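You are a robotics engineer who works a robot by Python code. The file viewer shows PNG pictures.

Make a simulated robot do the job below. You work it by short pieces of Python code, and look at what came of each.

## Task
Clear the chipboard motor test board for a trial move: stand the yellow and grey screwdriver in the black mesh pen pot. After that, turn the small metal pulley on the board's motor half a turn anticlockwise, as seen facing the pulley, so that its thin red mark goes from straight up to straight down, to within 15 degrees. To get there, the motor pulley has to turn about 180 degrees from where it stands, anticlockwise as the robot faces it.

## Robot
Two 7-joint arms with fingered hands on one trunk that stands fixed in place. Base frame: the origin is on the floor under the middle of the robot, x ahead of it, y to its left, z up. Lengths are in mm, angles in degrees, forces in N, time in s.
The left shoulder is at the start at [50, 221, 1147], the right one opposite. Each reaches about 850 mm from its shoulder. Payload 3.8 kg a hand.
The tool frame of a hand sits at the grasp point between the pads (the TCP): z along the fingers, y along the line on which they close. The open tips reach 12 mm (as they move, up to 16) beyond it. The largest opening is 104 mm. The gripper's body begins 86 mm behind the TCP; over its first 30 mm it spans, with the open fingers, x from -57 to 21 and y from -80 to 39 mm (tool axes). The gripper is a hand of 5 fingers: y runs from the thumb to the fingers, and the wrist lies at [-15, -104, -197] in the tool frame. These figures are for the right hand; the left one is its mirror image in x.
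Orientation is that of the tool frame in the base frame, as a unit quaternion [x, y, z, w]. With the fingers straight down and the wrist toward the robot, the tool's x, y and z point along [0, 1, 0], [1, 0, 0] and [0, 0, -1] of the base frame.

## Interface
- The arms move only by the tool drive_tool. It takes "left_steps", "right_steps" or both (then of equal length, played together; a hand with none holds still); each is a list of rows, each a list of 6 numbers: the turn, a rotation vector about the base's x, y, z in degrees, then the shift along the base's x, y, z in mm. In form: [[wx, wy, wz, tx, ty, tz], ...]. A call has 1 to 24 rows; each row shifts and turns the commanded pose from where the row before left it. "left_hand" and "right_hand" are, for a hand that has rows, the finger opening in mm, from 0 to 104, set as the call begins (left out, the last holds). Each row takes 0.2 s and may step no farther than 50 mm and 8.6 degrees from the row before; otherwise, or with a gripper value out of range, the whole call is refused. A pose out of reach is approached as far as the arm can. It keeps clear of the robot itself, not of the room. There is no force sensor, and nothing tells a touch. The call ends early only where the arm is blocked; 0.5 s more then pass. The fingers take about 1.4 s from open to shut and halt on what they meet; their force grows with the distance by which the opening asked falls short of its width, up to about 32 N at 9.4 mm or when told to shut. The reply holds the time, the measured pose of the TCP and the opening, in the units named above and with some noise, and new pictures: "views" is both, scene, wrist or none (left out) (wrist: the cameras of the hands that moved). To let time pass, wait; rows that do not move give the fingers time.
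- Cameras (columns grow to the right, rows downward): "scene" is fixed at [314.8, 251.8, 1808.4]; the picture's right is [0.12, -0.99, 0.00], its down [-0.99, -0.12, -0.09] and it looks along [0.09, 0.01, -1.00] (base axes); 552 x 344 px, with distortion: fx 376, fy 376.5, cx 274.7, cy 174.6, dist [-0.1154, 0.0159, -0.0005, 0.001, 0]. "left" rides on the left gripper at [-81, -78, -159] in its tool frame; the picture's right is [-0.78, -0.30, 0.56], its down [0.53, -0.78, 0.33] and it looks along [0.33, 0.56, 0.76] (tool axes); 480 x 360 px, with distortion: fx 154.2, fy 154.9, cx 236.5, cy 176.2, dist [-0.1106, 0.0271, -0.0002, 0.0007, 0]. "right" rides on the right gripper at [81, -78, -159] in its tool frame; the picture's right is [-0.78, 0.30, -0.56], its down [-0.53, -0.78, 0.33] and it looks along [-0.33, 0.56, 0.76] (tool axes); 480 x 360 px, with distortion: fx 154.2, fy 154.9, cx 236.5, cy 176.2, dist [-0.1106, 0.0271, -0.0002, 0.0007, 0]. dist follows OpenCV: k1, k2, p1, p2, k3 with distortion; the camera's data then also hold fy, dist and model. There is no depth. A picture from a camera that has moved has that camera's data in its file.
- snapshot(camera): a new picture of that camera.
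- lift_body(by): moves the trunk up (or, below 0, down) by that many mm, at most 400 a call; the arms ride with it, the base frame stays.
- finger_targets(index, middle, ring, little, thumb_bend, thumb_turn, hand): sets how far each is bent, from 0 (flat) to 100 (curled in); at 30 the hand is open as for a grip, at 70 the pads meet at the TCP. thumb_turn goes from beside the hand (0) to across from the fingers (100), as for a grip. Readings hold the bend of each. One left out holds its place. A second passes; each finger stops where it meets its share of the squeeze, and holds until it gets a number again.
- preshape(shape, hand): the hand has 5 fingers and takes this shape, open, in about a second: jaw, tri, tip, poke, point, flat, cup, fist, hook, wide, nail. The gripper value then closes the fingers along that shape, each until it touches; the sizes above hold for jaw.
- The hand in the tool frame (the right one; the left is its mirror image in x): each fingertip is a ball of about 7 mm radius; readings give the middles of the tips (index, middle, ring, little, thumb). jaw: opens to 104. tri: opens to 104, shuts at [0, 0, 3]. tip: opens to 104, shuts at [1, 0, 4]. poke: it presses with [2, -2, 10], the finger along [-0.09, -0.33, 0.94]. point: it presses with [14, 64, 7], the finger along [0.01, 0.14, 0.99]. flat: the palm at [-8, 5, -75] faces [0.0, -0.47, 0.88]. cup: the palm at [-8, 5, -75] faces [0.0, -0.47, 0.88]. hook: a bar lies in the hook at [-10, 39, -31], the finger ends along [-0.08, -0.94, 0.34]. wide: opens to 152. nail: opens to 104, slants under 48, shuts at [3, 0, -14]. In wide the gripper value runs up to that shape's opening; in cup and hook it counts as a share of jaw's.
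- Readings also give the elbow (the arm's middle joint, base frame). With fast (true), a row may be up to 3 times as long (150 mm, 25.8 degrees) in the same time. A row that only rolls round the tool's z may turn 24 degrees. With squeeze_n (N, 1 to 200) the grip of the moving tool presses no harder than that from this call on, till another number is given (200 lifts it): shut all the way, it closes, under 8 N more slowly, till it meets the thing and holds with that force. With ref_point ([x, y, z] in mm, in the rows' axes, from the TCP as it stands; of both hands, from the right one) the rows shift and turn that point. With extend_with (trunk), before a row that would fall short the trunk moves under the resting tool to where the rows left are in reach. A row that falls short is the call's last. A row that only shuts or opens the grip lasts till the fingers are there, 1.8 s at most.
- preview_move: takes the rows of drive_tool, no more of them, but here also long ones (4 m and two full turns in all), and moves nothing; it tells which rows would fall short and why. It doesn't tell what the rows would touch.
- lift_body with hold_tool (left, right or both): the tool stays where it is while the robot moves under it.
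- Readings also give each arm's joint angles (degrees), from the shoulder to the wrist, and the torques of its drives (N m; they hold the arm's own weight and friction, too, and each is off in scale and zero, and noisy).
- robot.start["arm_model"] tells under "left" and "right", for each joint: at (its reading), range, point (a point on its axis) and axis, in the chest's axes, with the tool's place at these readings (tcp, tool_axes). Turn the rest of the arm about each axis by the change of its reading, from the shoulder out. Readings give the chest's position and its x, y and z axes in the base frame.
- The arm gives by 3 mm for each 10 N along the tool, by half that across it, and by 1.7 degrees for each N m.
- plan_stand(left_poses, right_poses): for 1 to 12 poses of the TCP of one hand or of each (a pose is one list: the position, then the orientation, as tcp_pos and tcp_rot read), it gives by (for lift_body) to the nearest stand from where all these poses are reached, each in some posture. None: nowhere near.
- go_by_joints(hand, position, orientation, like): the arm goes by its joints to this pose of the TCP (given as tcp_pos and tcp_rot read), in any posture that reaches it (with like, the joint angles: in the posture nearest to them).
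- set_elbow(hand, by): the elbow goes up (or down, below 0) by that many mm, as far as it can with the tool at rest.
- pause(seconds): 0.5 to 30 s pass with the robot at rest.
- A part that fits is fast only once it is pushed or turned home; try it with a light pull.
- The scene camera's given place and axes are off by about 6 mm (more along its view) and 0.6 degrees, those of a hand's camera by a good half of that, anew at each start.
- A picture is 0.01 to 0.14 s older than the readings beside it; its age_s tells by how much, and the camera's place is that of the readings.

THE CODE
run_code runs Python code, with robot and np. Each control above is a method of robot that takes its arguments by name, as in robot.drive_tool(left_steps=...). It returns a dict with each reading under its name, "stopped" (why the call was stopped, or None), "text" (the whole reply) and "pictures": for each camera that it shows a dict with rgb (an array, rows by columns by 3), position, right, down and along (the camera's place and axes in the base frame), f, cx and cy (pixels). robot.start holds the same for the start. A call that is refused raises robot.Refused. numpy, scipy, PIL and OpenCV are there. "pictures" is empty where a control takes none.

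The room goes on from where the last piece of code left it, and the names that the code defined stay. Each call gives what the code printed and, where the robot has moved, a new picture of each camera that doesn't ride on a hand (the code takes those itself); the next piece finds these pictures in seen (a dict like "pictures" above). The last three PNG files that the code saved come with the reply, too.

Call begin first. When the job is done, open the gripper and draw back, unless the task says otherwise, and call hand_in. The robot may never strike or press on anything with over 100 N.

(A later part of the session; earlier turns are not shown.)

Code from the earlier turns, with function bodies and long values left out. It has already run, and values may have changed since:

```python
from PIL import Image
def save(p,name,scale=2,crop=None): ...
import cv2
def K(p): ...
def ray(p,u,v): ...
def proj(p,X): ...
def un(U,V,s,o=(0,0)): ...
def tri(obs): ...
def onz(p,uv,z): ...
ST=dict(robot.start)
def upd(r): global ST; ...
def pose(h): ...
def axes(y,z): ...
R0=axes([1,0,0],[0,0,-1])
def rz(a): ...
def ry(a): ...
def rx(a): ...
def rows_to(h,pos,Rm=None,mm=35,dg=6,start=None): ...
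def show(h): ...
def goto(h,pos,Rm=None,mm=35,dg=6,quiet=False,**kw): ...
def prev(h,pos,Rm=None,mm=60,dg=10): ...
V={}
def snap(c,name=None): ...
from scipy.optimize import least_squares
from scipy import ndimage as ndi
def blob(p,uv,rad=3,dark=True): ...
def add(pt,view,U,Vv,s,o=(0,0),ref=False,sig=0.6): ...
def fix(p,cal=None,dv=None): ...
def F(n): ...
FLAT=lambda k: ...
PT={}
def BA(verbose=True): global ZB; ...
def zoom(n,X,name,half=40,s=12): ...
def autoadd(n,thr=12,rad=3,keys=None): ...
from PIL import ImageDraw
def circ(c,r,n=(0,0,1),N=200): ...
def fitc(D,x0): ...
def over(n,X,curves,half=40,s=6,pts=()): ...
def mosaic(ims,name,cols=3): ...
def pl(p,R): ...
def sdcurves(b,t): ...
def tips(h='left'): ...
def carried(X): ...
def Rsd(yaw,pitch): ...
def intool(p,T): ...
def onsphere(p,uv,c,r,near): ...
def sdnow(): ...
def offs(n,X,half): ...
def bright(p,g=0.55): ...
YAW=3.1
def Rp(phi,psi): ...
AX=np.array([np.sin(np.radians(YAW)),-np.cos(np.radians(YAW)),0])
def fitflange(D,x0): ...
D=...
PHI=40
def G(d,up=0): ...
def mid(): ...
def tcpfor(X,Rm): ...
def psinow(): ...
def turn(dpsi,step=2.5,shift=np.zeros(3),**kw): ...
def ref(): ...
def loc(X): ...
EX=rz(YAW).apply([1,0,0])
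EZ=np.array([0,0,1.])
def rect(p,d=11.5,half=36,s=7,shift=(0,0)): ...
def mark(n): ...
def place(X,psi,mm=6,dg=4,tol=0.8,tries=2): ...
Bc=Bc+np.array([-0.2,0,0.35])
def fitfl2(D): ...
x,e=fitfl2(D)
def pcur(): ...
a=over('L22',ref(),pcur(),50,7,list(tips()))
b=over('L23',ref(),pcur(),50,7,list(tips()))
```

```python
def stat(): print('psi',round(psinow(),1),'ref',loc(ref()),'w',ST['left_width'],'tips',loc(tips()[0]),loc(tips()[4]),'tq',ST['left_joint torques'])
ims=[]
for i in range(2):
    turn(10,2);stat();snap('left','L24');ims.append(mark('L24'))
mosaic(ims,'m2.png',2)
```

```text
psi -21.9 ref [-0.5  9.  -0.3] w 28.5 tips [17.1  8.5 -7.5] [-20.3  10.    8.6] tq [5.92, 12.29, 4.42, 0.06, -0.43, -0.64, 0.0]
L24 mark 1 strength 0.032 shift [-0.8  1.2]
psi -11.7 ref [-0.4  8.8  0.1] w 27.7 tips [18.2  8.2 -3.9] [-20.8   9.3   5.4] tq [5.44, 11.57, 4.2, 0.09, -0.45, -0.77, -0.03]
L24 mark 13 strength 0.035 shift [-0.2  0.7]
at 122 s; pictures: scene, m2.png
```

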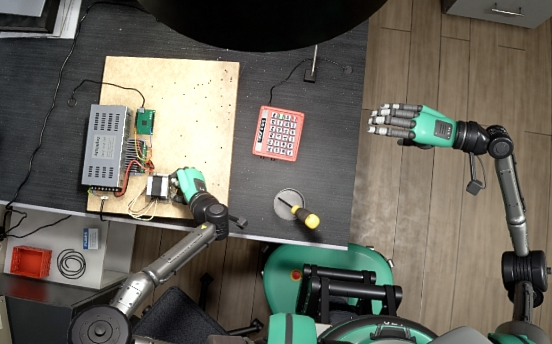

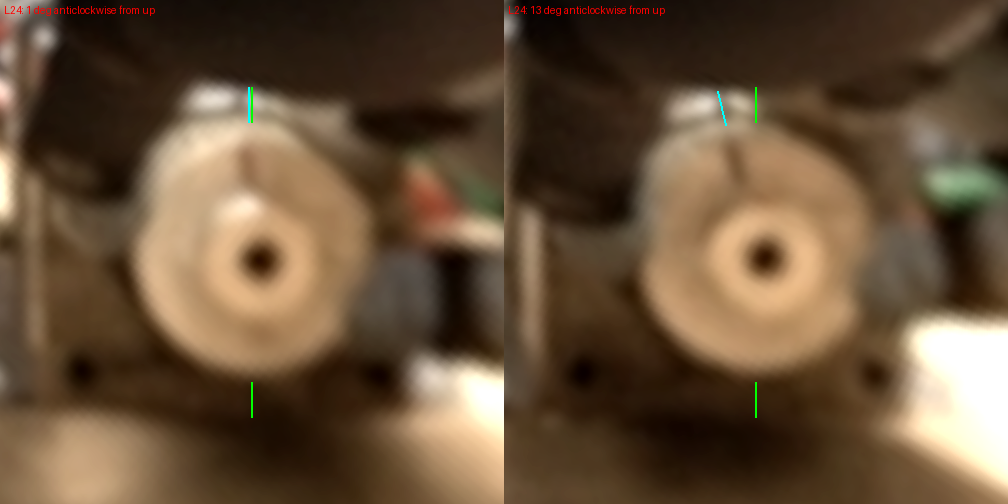

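```python
def mark(n):
    p=F(n);uv=proj(p,PT['c'])[0];b,a_=blob(p,uv,3);sh=np.array(b)-uv if b is not None and a_>15 else np.zeros(2)
    ang=np.arange(0,360,1.);rr=np.arange(10.5,14.1,.5)
    A_,R_=np.meshgrid(np.radians(ang),rr)
    X=G(12.1)+(-np.sin(A_)*R_)[...,None]*EX+(np.cos(A_)*R_)[...,None]*EZ
    uv=(proj(p,X.reshape(-1,3))+sh).reshape(len(rr),-1,2).astype(np.float32)
    I=cv2.remap(np.asarray(p['rgb']).astype(np.float32),uv[...,0],uv[...,1],cv2.INTER_CUBIC).mean(0)+5
    g=np.log(I[:,0])-2*np.log(I[:,1]);g=ndi.gaussian_filter1d(g,2.5,mode='wrap')
    red=g-np.maximum(np.roll(g,13),np.roll(g,-13))
    red*=I[:,0]>0.45*np.percentile(I[:,0],80)
    k=int(red.argmax())
    im=rect(p,d=12.1,shift=sh).astype(float);im=np.clip(im/np.percentile(im[180:320,180:320],98)*230,0,255).astype(np.uint8)
    im=Image.fromarray(im);d=ImageDraw.Draw(im);c=im.width/2
    for t,col in[(k,(0,255,255)),(0,(0,255,0)),(180,(0,255,0))]:
        s_,c_=np.sin(np.radians(t)),np.cos(np.radians(t));d.line([c-s_*130,c-c_*130,c-s_*165,c-c_*165],fill=col,width=2)
    d.text((4,4),f'{n}: {k} deg anticlockwise from up',fill=(255,0,0))
    print(n,'mark',k,'strength',round(float(red[k]),3),'shift',sh.round(1))
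    return im
ims=[]
for i in range(2):
    turn(19.5,2);stat();snap('left','L24');ims.append(mark('L24'))
upd(robot.drive_tool(left_steps=[[0]*6],left_hand=45));upd(robot.pause(seconds=0.5));stat()
snap('left','L24');ims.append(mark('L24'))
mosaic(ims,'m3.png',3)
save(V['L24'],'v3.png',2)
```

```text
psi 7.5 ref [0.4 8.6 0.1] w 28.0 tips [18.7  7.9  2.3] [-21.3  10.   -3.1] tq [4.9, 12.4, 3.47, 0.12, -0.49, -1.35, -0.06]
L24 mark 32 strength 0.331 shift [-0.2  0.9]
psi 27.0 ref [ 0.9  8.7 -0.3] w 28.1 tips [17.2  8.   7.9] [-18.5   9.8  -9.6] tq [3.79, 11.65, 1.89, 1.4, -0.15, -1.09, -0.01]
L24 mark 51 strength 0.362 shift [0.6 0. ]
psi 27.2 ref [-0.6  9.  -0.7] w 46.7 tips [26.3  8.3 13.2] [-26.3   9.2 -14.1] tq [4.49, 11.84, 2.78, 1.31, -0.67, -0.98, 0.01]
L24 mark 52 strength 0.225 shift [-0.3  0.2]
at 129 s; pictures: scene, m3.png, v3.png
```

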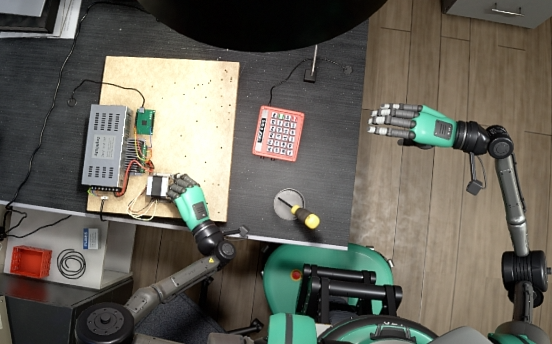

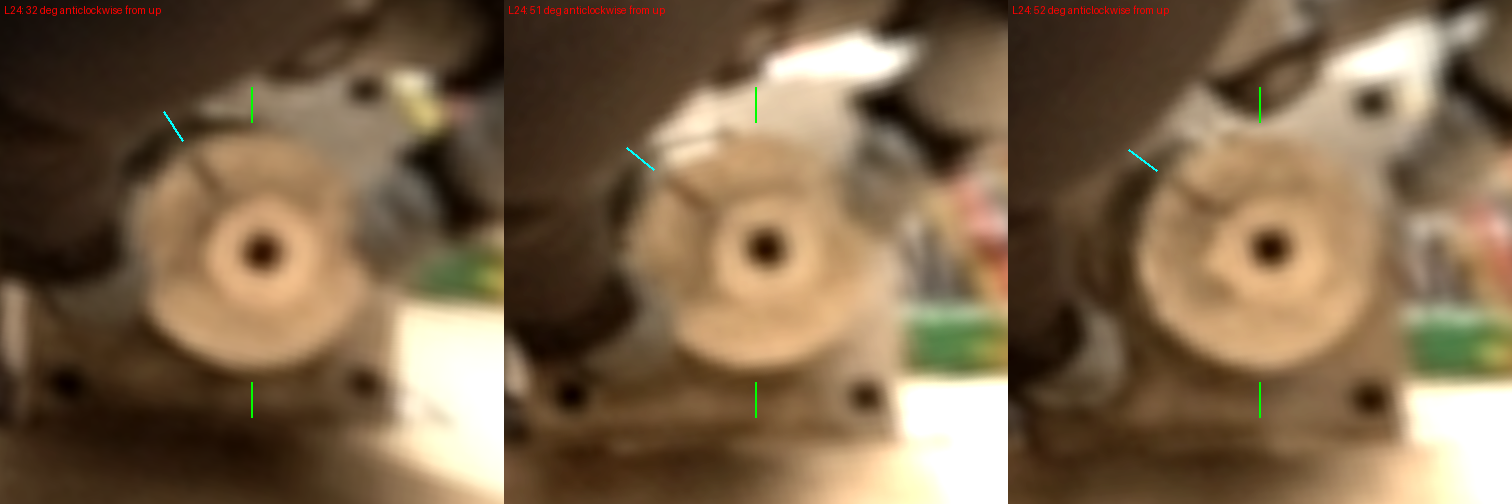

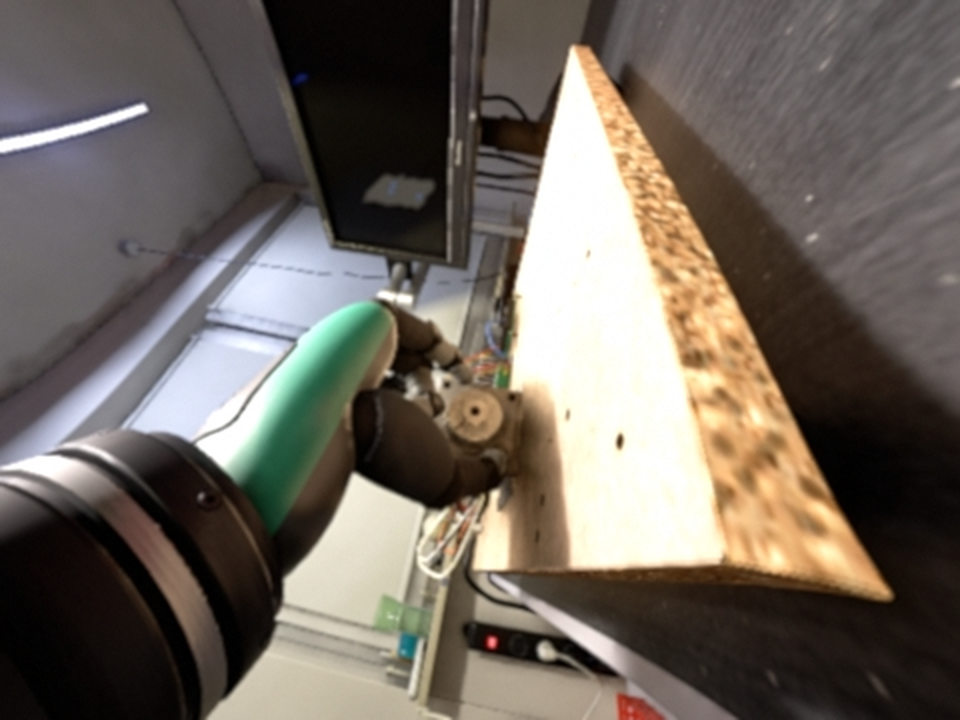

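```python
def stroke(p0,dpsi,tag):
    ims=[]
    upd(robot.drive_tool(left_steps=[list(map(float,np.r_[0,0,0,AX*4]))]*2))
    turn(p0-psinow(),4)
    place(G(13),p0,mm=3);place(G(9),p0,mm=2)
    upd(robot.drive_tool(left_steps=[[0]*6],left_hand=0,squeeze_n=10));upd(robot.pause(seconds=0.5));stat()
    snap('left','La');ims.append(mark('La'))
    for i in range(2):
        turn(dpsi/2,2);stat()
    snap('left','Lb');ims.append(mark('Lb'))
    upd(robot.drive_tool(left_steps=[[0]*6],left_hand=45));upd(robot.pause(seconds=0.5));stat()
    snap('left','Lc');ims.append(mark('Lc'))
    mosaic(ims,tag+'.png',3)
stroke(-29,52,'s2')
```

```text
psi -28.9 at [-0.3 13.2  0.7]
psi -29.0 at [-0.6  9.5  0.4]
psi -28.8 ref [1.  8.6 0.6] w 38.6 tips [ 20.7   8.9 -12. ] [-27.1   8.5  15.2] tq [6.87, 13.05, 5.45, -0.94, -1.04, -1.13, -0.13]
La mark 51 strength 0.317 shift [ 0.3 -0.9]
psi -3.1 ref [1.9 8.8 0.2] w 25.9 tips [19.   9.6 -2.1] [-19.8  10.3   1.4] tq [5.49, 14.14, 3.47, -1.53, -0.77, -1.92, -0.17]
psi 22.8 ref [ 1.8  8.4 -0.1] w 25.2 tips [18.3  9.2  5.2] [-18.8   8.9  -9.4] tq [3.53, 13.25, 1.9, -0.02, -0.15, -1.88, -0.1]
Lb mark 96 strength 0.417 shift [0.2 0.1]
psi 23.0 ref [-0.6  7.2  0.4] w 45.4 tips [26.9  6.2 11.7] [-28.7   7.9 -11.4] tq [4.65, 12.15, 3.16, 1.22, -0.8, -0.86, 0.04]
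Lc mark 94 strength 0.351 shift [0.  0.3]
at 146 s; pictures: scene, s2.png
```

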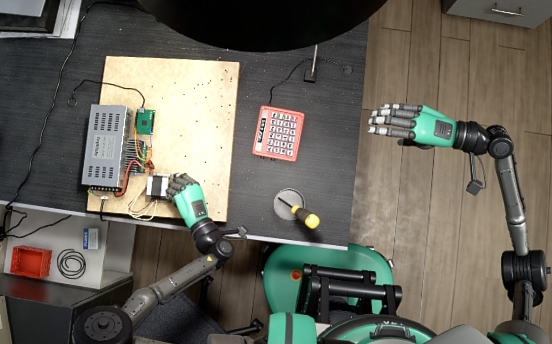

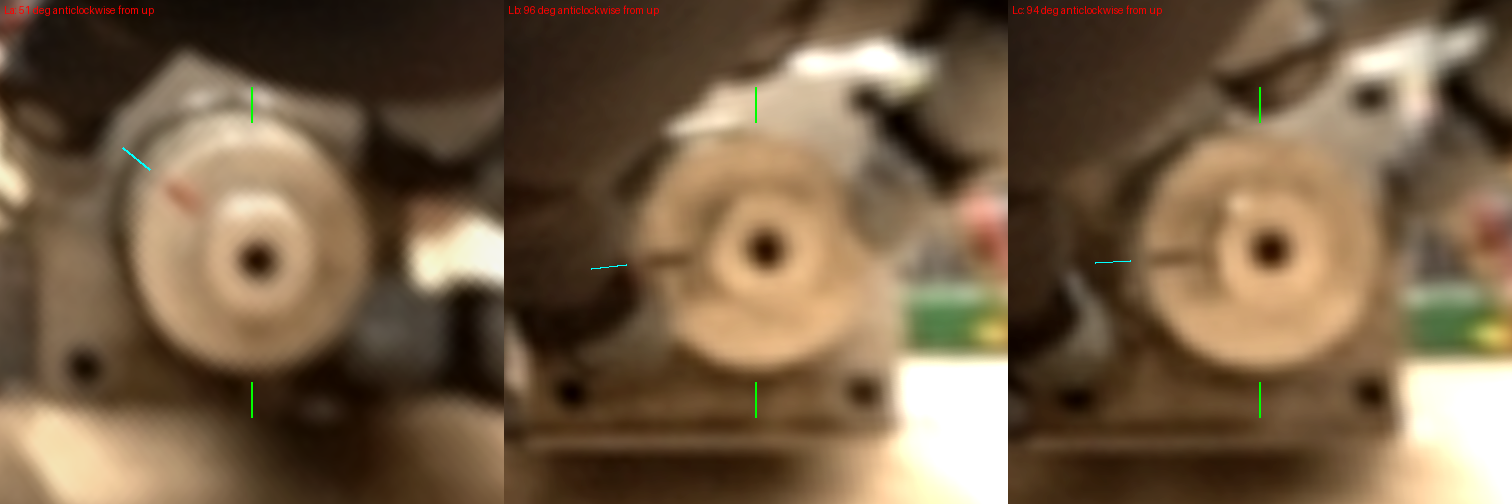

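```python
def stroke(p0,dpsi,tag,release=True):
    ims=[]
    upd(robot.drive_tool(left_steps=[list(map(float,np.r_[0,0,0,AX*4]))]*2))
    turn(p0-psinow(),4)
    place(G(13)+EX*0.7,p0,mm=3);place(G(9.3)+EX*0.7,p0,mm=2)
    upd(robot.drive_tool(left_steps=[[0]*6],left_hand=0,squeeze_n=10))
    for i in range(4):
        upd(robot.pause(seconds=0.5))
        if ST['left_width']<31: break
    stat();snap('left','La');ims.append(mark('La'))
    for i in range(2):
        turn(dpsi/2,2);stat()
    snap('left','Lb');ims.append(mark('Lb'))
    if release:
        upd(robot.drive_tool(left_steps=[[0]*6],left_hand=45));upd(robot.pause(seconds=0.5));stat()
        snap('left','Lc');ims.append(mark('Lc'))
    mosaic(ims,tag+'.png',3)
stroke(-29,52,'s3')
```

```text
psi -28.8 at [ 1.8 13.7 -0.8]
psi -29.4 at [ 0.9  9.5 -0.2]
psi -29.2 ref [ 0.6  8.4 -0.3] w 26.9 tips [ 16.    8.5 -10.7] [-19.    9.6  10.7] tq [6.37, 12.85, 5.32, 0.11, -0.84, -0.19, 0.04]
La mark 97 strength 0.275 shift [ 0.5 -0.5]
psi -3.4 ref [ 1.2  9.1 -0.6] w 25.3 tips [21.7  8.1 -1.6] [-19.7  10.2  -0.1] tq [4.82, 11.19, 4.02, 1.23, -0.65, -0.53, 0.05]
psi 22.6 ref [ 0.2  9.2 -0.8] w 25.9 tips [18.6  9.7  5.4] [-18.   10.1  -8.9] tq [3.85, 11.76, 2.26, 0.54, -0.24, -1.06, -0.06]
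Lb mark 139 strength 0.131 shift [0.2 0.1]
psi 22.7 ref [-0.7  8.8 -0.7] w 45.6 tips [27.3  8.5 10. ] [-28.6   8.7 -12.8] tq [4.45, 11.81, 3.12, 1.3, -0.74, -0.87, 0.03]
Lc mark 138 strength 0.294 shift [-1.2 -0.2]
at 163 s; pictures: scene, s3.png
```

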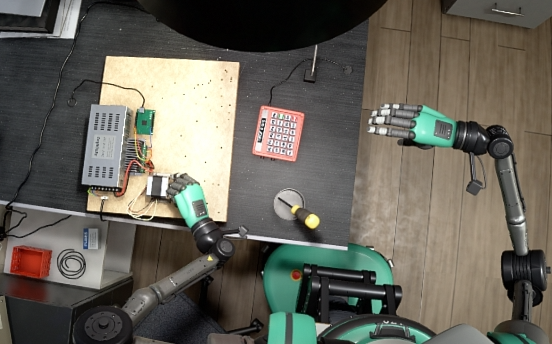

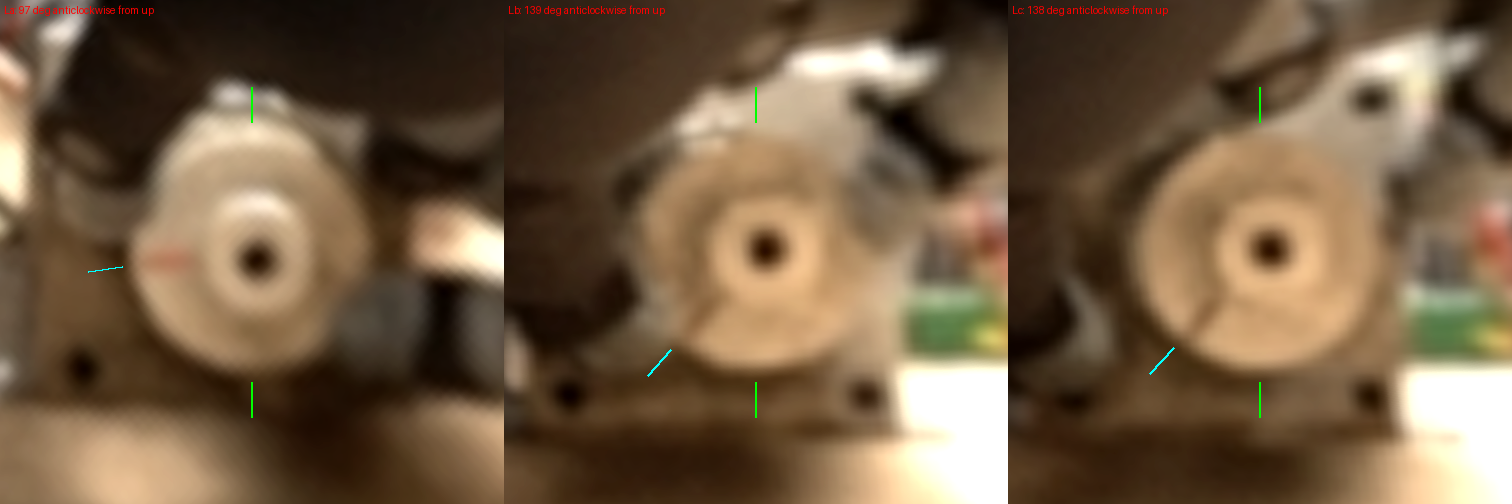

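```python
stroke(-29,48,'s4',release=False)
```

```text
psi -28.6 at [ 0.3 12.6  0.1]
psi -29.3 at [-0.2 10.   0.1]
psi -29.3 ref [-0.   9.6  0.5] w 24.4 tips [14.7  9.1 -9.1] [-20.5   9.9  12.7] tq [7.29, 11.1, 6.0, 0.88, -0.73, 0.15, -0.01]
La mark 142 strength 0.251 shift [-0.6 -0.4]
psi -5.6 ref [ 1.6  8.7 -0.7] w 23.2 tips [19.   8.  -3.6] [-20.5   9.2   1.3] tq [5.98, 11.99, 4.18, 0.51, -0.93, -0.1, 0.11]
psi 18.7 ref [ 0.9 10.1  0.5] w 23.4 tips [18.   9.4  5. ] [-20.1  10.4  -6.7] tq [3.95, 11.6, 3.02, 1.2, -0.7, -0.96, 0.03]
Lb mark 188 strength 0.283 shift [-0.8 -0.3]
at 178 s; pictures: scene, s4.png
```

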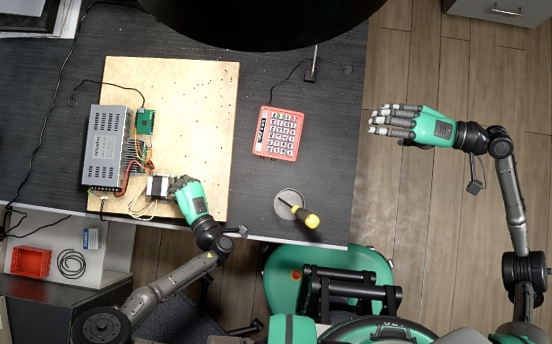

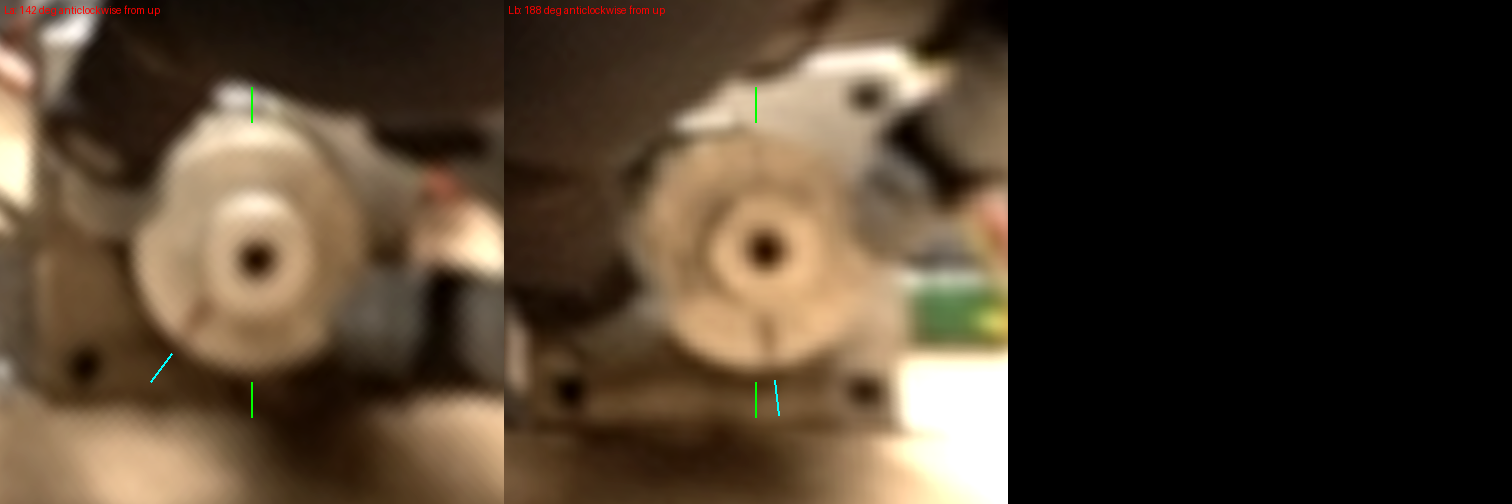

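```python
ims=[]
turn(-7,1.5);stat();snap('left','La');ims.append(mark('La'))
upd(robot.drive_tool(left_steps=[[0]*6],left_hand=46));upd(robot.pause(seconds=0.8));stat()
snap('left','Lb');ims.append(mark('Lb'))
upd(robot.drive_tool(left_steps=[list(map(float,np.r_[0,0,0,AX*4]))]*3+[list(map(float,np.r_[0,0,0,AX*5+EZ*4]))]*3))
turn(-psinow(),4);upd(robot.pause(seconds=0.8));stat()
snap('left','Lc');ims.append(mark('Lc'))
mosaic(ims,'s5.png',3)
```

```text
psi 12.0 ref [1.8 9.4 2.3] w 23.8 tips [19.3  8.9  4.8] [-19.4  10.2  -3. ] tq [5.16, 10.59, 3.8, 1.36, -0.54, -0.2, 0.19]
La mark 185 strength 0.297 shift [-0.  -0.7]
psi 11.9 ref [2.1 9.8 0.5] w 45.8 tips [33.   9.4  6.8] [-27.3  10.2  -6. ] tq [4.97, 11.92, 3.56, 0.97, -0.74, -0.78, 0.03]
Lb mark 184 strength 0.314 shift [-0.4 -0.1]
psi -0.2 ref [ 1.9 34.4 12.5] w 45.8 tips [33.4 34.2 12.3] [-28.3  34.6  12.3] tq [5.31, 11.65, 4.21, 0.94, -0.8, -0.59, 0.04]
Lc mark 181 strength 0.254 shift [-1.  -0.1]
at 185 s; pictures: scene, s5.png
```

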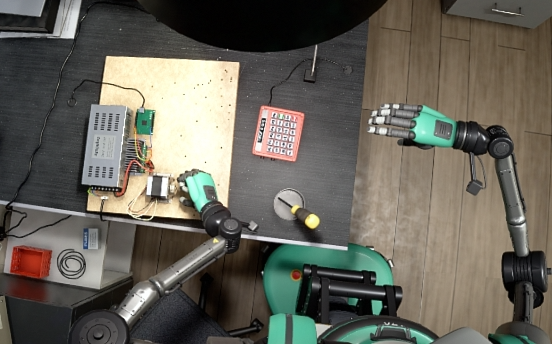

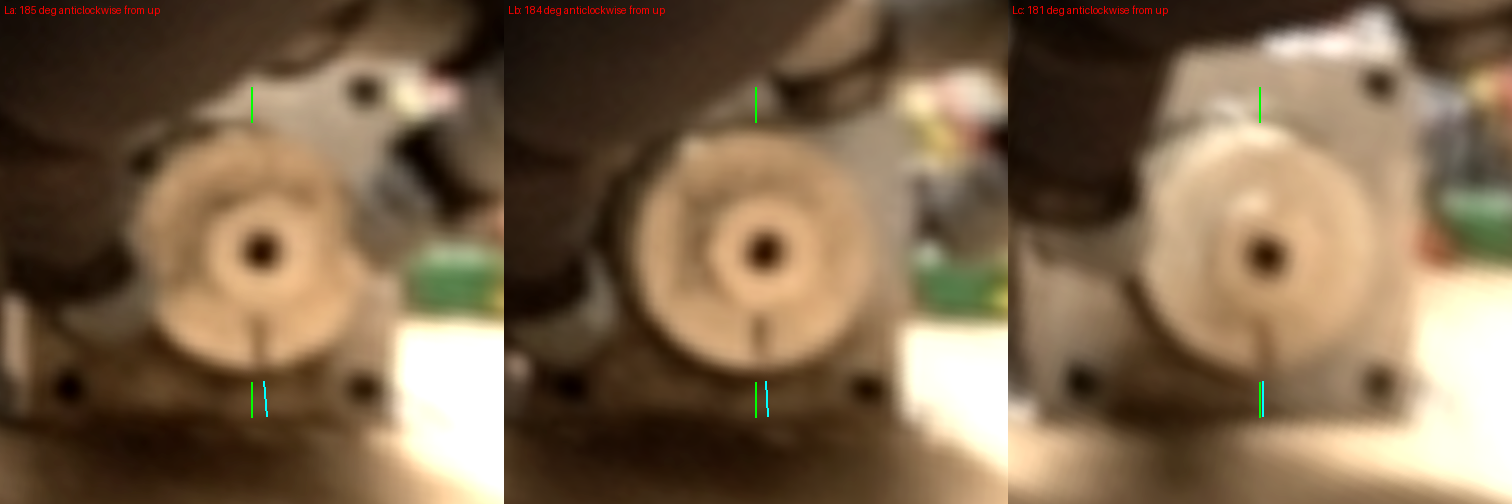

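```python
goto('left',[365,470,915],Rp(48,0),mm=15,dg=3)
upd(robot.pause(seconds=1));snap('left','Ld');m=mark('Ld')
goto('left',[400,480,1080],R0,mm=25,dg=4)
upd(robot.preshape(shape='jaw',hand='left'))
goto('left',[400,660,1100],rz(-25)*R0,mm=30,dg=5)
goto('right',[470,-60,1090],rz(60)*ry(-25)*R0)
upd(robot.pause(seconds=3));snap('scene','S9');show('left');show('right')
m.save('final_mark.png')
a=Image.fromarray(np.asarray(V['S2']['rgb']).astype(np.uint8)).crop((60,20,380,260)).resize((880,660),Image.LANCZOS)
b=Image.fromarray(np.asarray(V['S9']['rgb']).astype(np.uint8)).crop((60,20,380,260)).resize((880,660),Image.LANCZOS)
mosaic([a,b],'final_cmp.png',2)
autoadd('S9',rad=2)
```

```text
left [365.  466.5 914.8] x [-0.04  0.74  0.67] y [ 1.    0.05 -0.  ] z [-0.04  0.67 -0.74] w 45.8 J [20.3, 117.8, -39.4, 142.3, 26.7, -65.7, 62.5] elb [47.9, 488.5, 1268.1]
Ld mark 181 strength 0.167 shift [-0.1 -0. ]
left [ 401.2  482.4 1079.4] x [0.01 1.   0.  ] y [ 1.   -0.01 -0.  ] z [ 0.  0. -1.] w 45.8 J [50.6, 124.0, -38.2, 113.0, 116.0, -51.8, -0.1] elb [-30.8, 473.2, 1270.8]
left [ 400.9  660.2 1102. ] x [ 0.42  0.91 -0.01] y [ 0.91 -0.42 -0.  ] z [-0.   -0.01 -1.  ] w 103.4 J [65.7, 79.2, -10.1, 52.1, 86.2, -103.3, -53.4] elb [111.4, 507.7, 1143.7]
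right [ 472.7  -58.8 1088.1] x [-0.87  0.49  0.  ] y [0.45 0.79 0.42] z [ 0.21  0.37 -0.91] w 103.9 J [58.4, 49.1, -31.1, 121.7, 84.2, -62.9, -3.7] elb [223.3, -433.5, 1040.7]
left [ 400.2  659.9 1102.2] x [ 0.42  0.91 -0.01] y [ 0.91 -0.42 -0.  ] z [-0.   -0.01 -1.  ] w 103.4 J [66.0, 79.2, -10.2, 52.3, 86.0, -103.2, -53.3] elb [117.6, 506.3, 1144.8]
right [ 472.5  -58.9 1087.9] x [-0.87  0.5  -0.  ] y [0.45 0.79 0.42] z [ 0.21  0.37 -0.91] w 103.9 J [58.3, 49.2, -31.1, 121.8, 84.1, -62.8, -3.6] elb [223.3, -433.5, 1040.7]
S9 [('h1', 57, [0.2, 0.1]), ('h2', 60, [-0.1, 0.1]), ('h3', 68, [0.1, 0.1]), ('h5', 38, [0.1, -0.1]), ('h6', 35, [-0.3, 0.1]), ('h7', 20, [-0.0, 0.1]), ('h8', 41, [0.1, -0.1]), ('h9', 64, [0.0, -0.1]), ('h10', 31, [-0.3, 0.0]), ('h11', 50, [0.0, -0.2]), ('h12', 49, [0.1, -0.0])]
at 198 s; pictures: scene, final_mark.png, final_cmp.png
```

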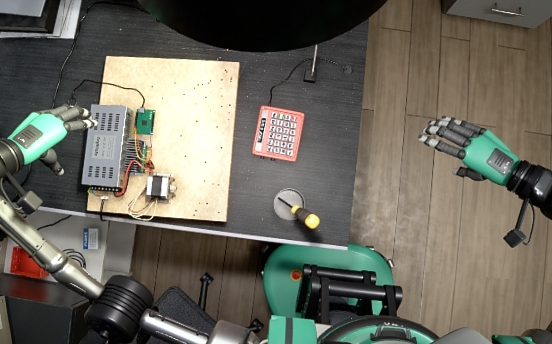

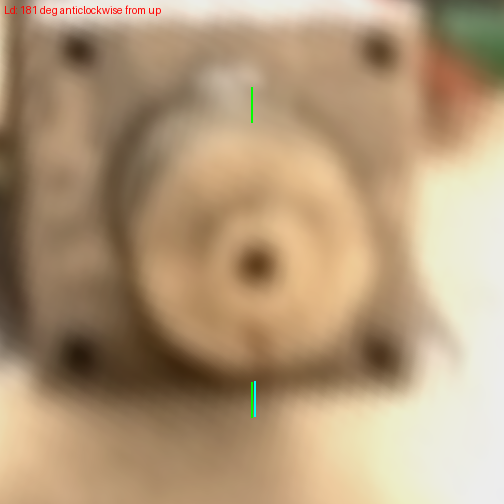

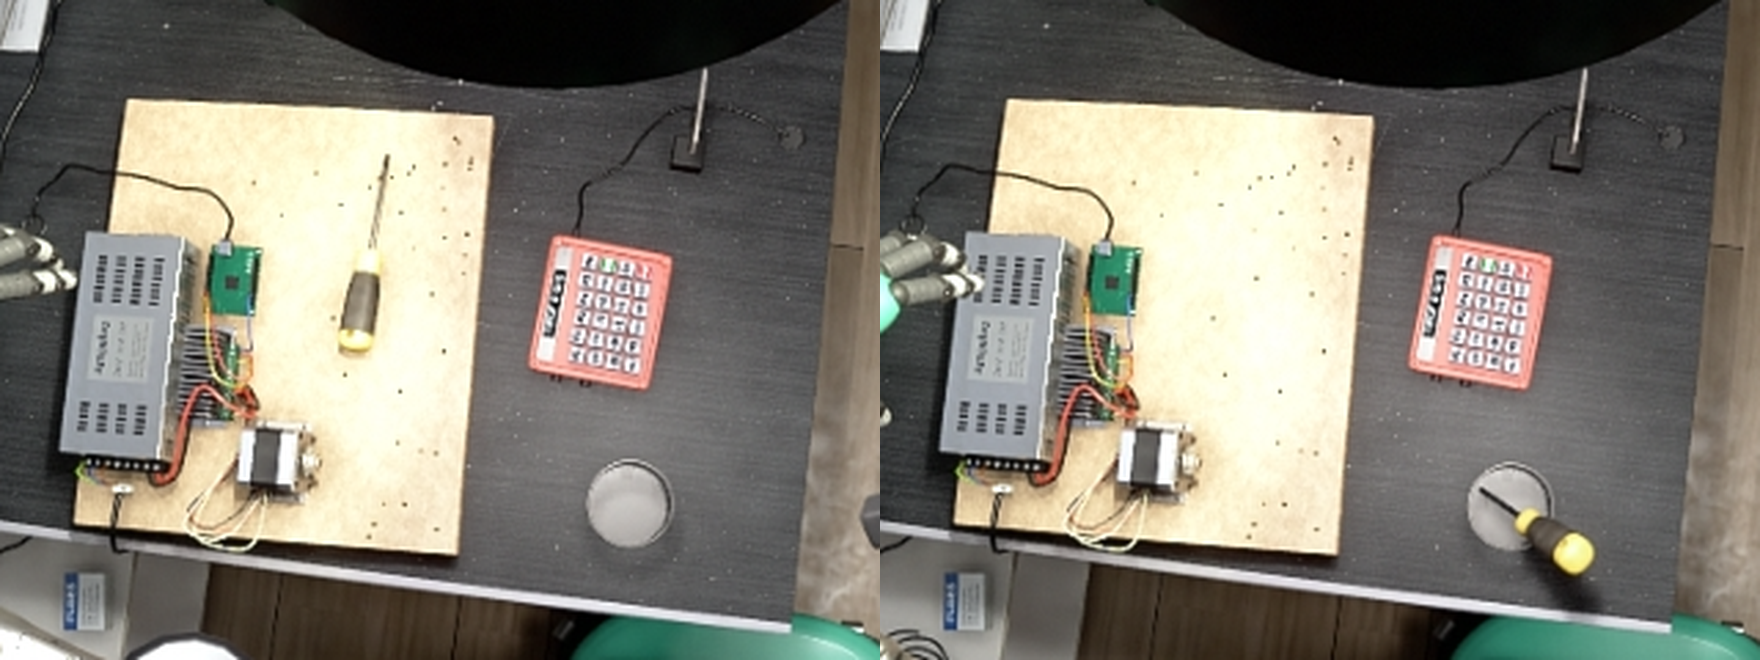

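Request:
hand_in()

```text
Handed in.
```

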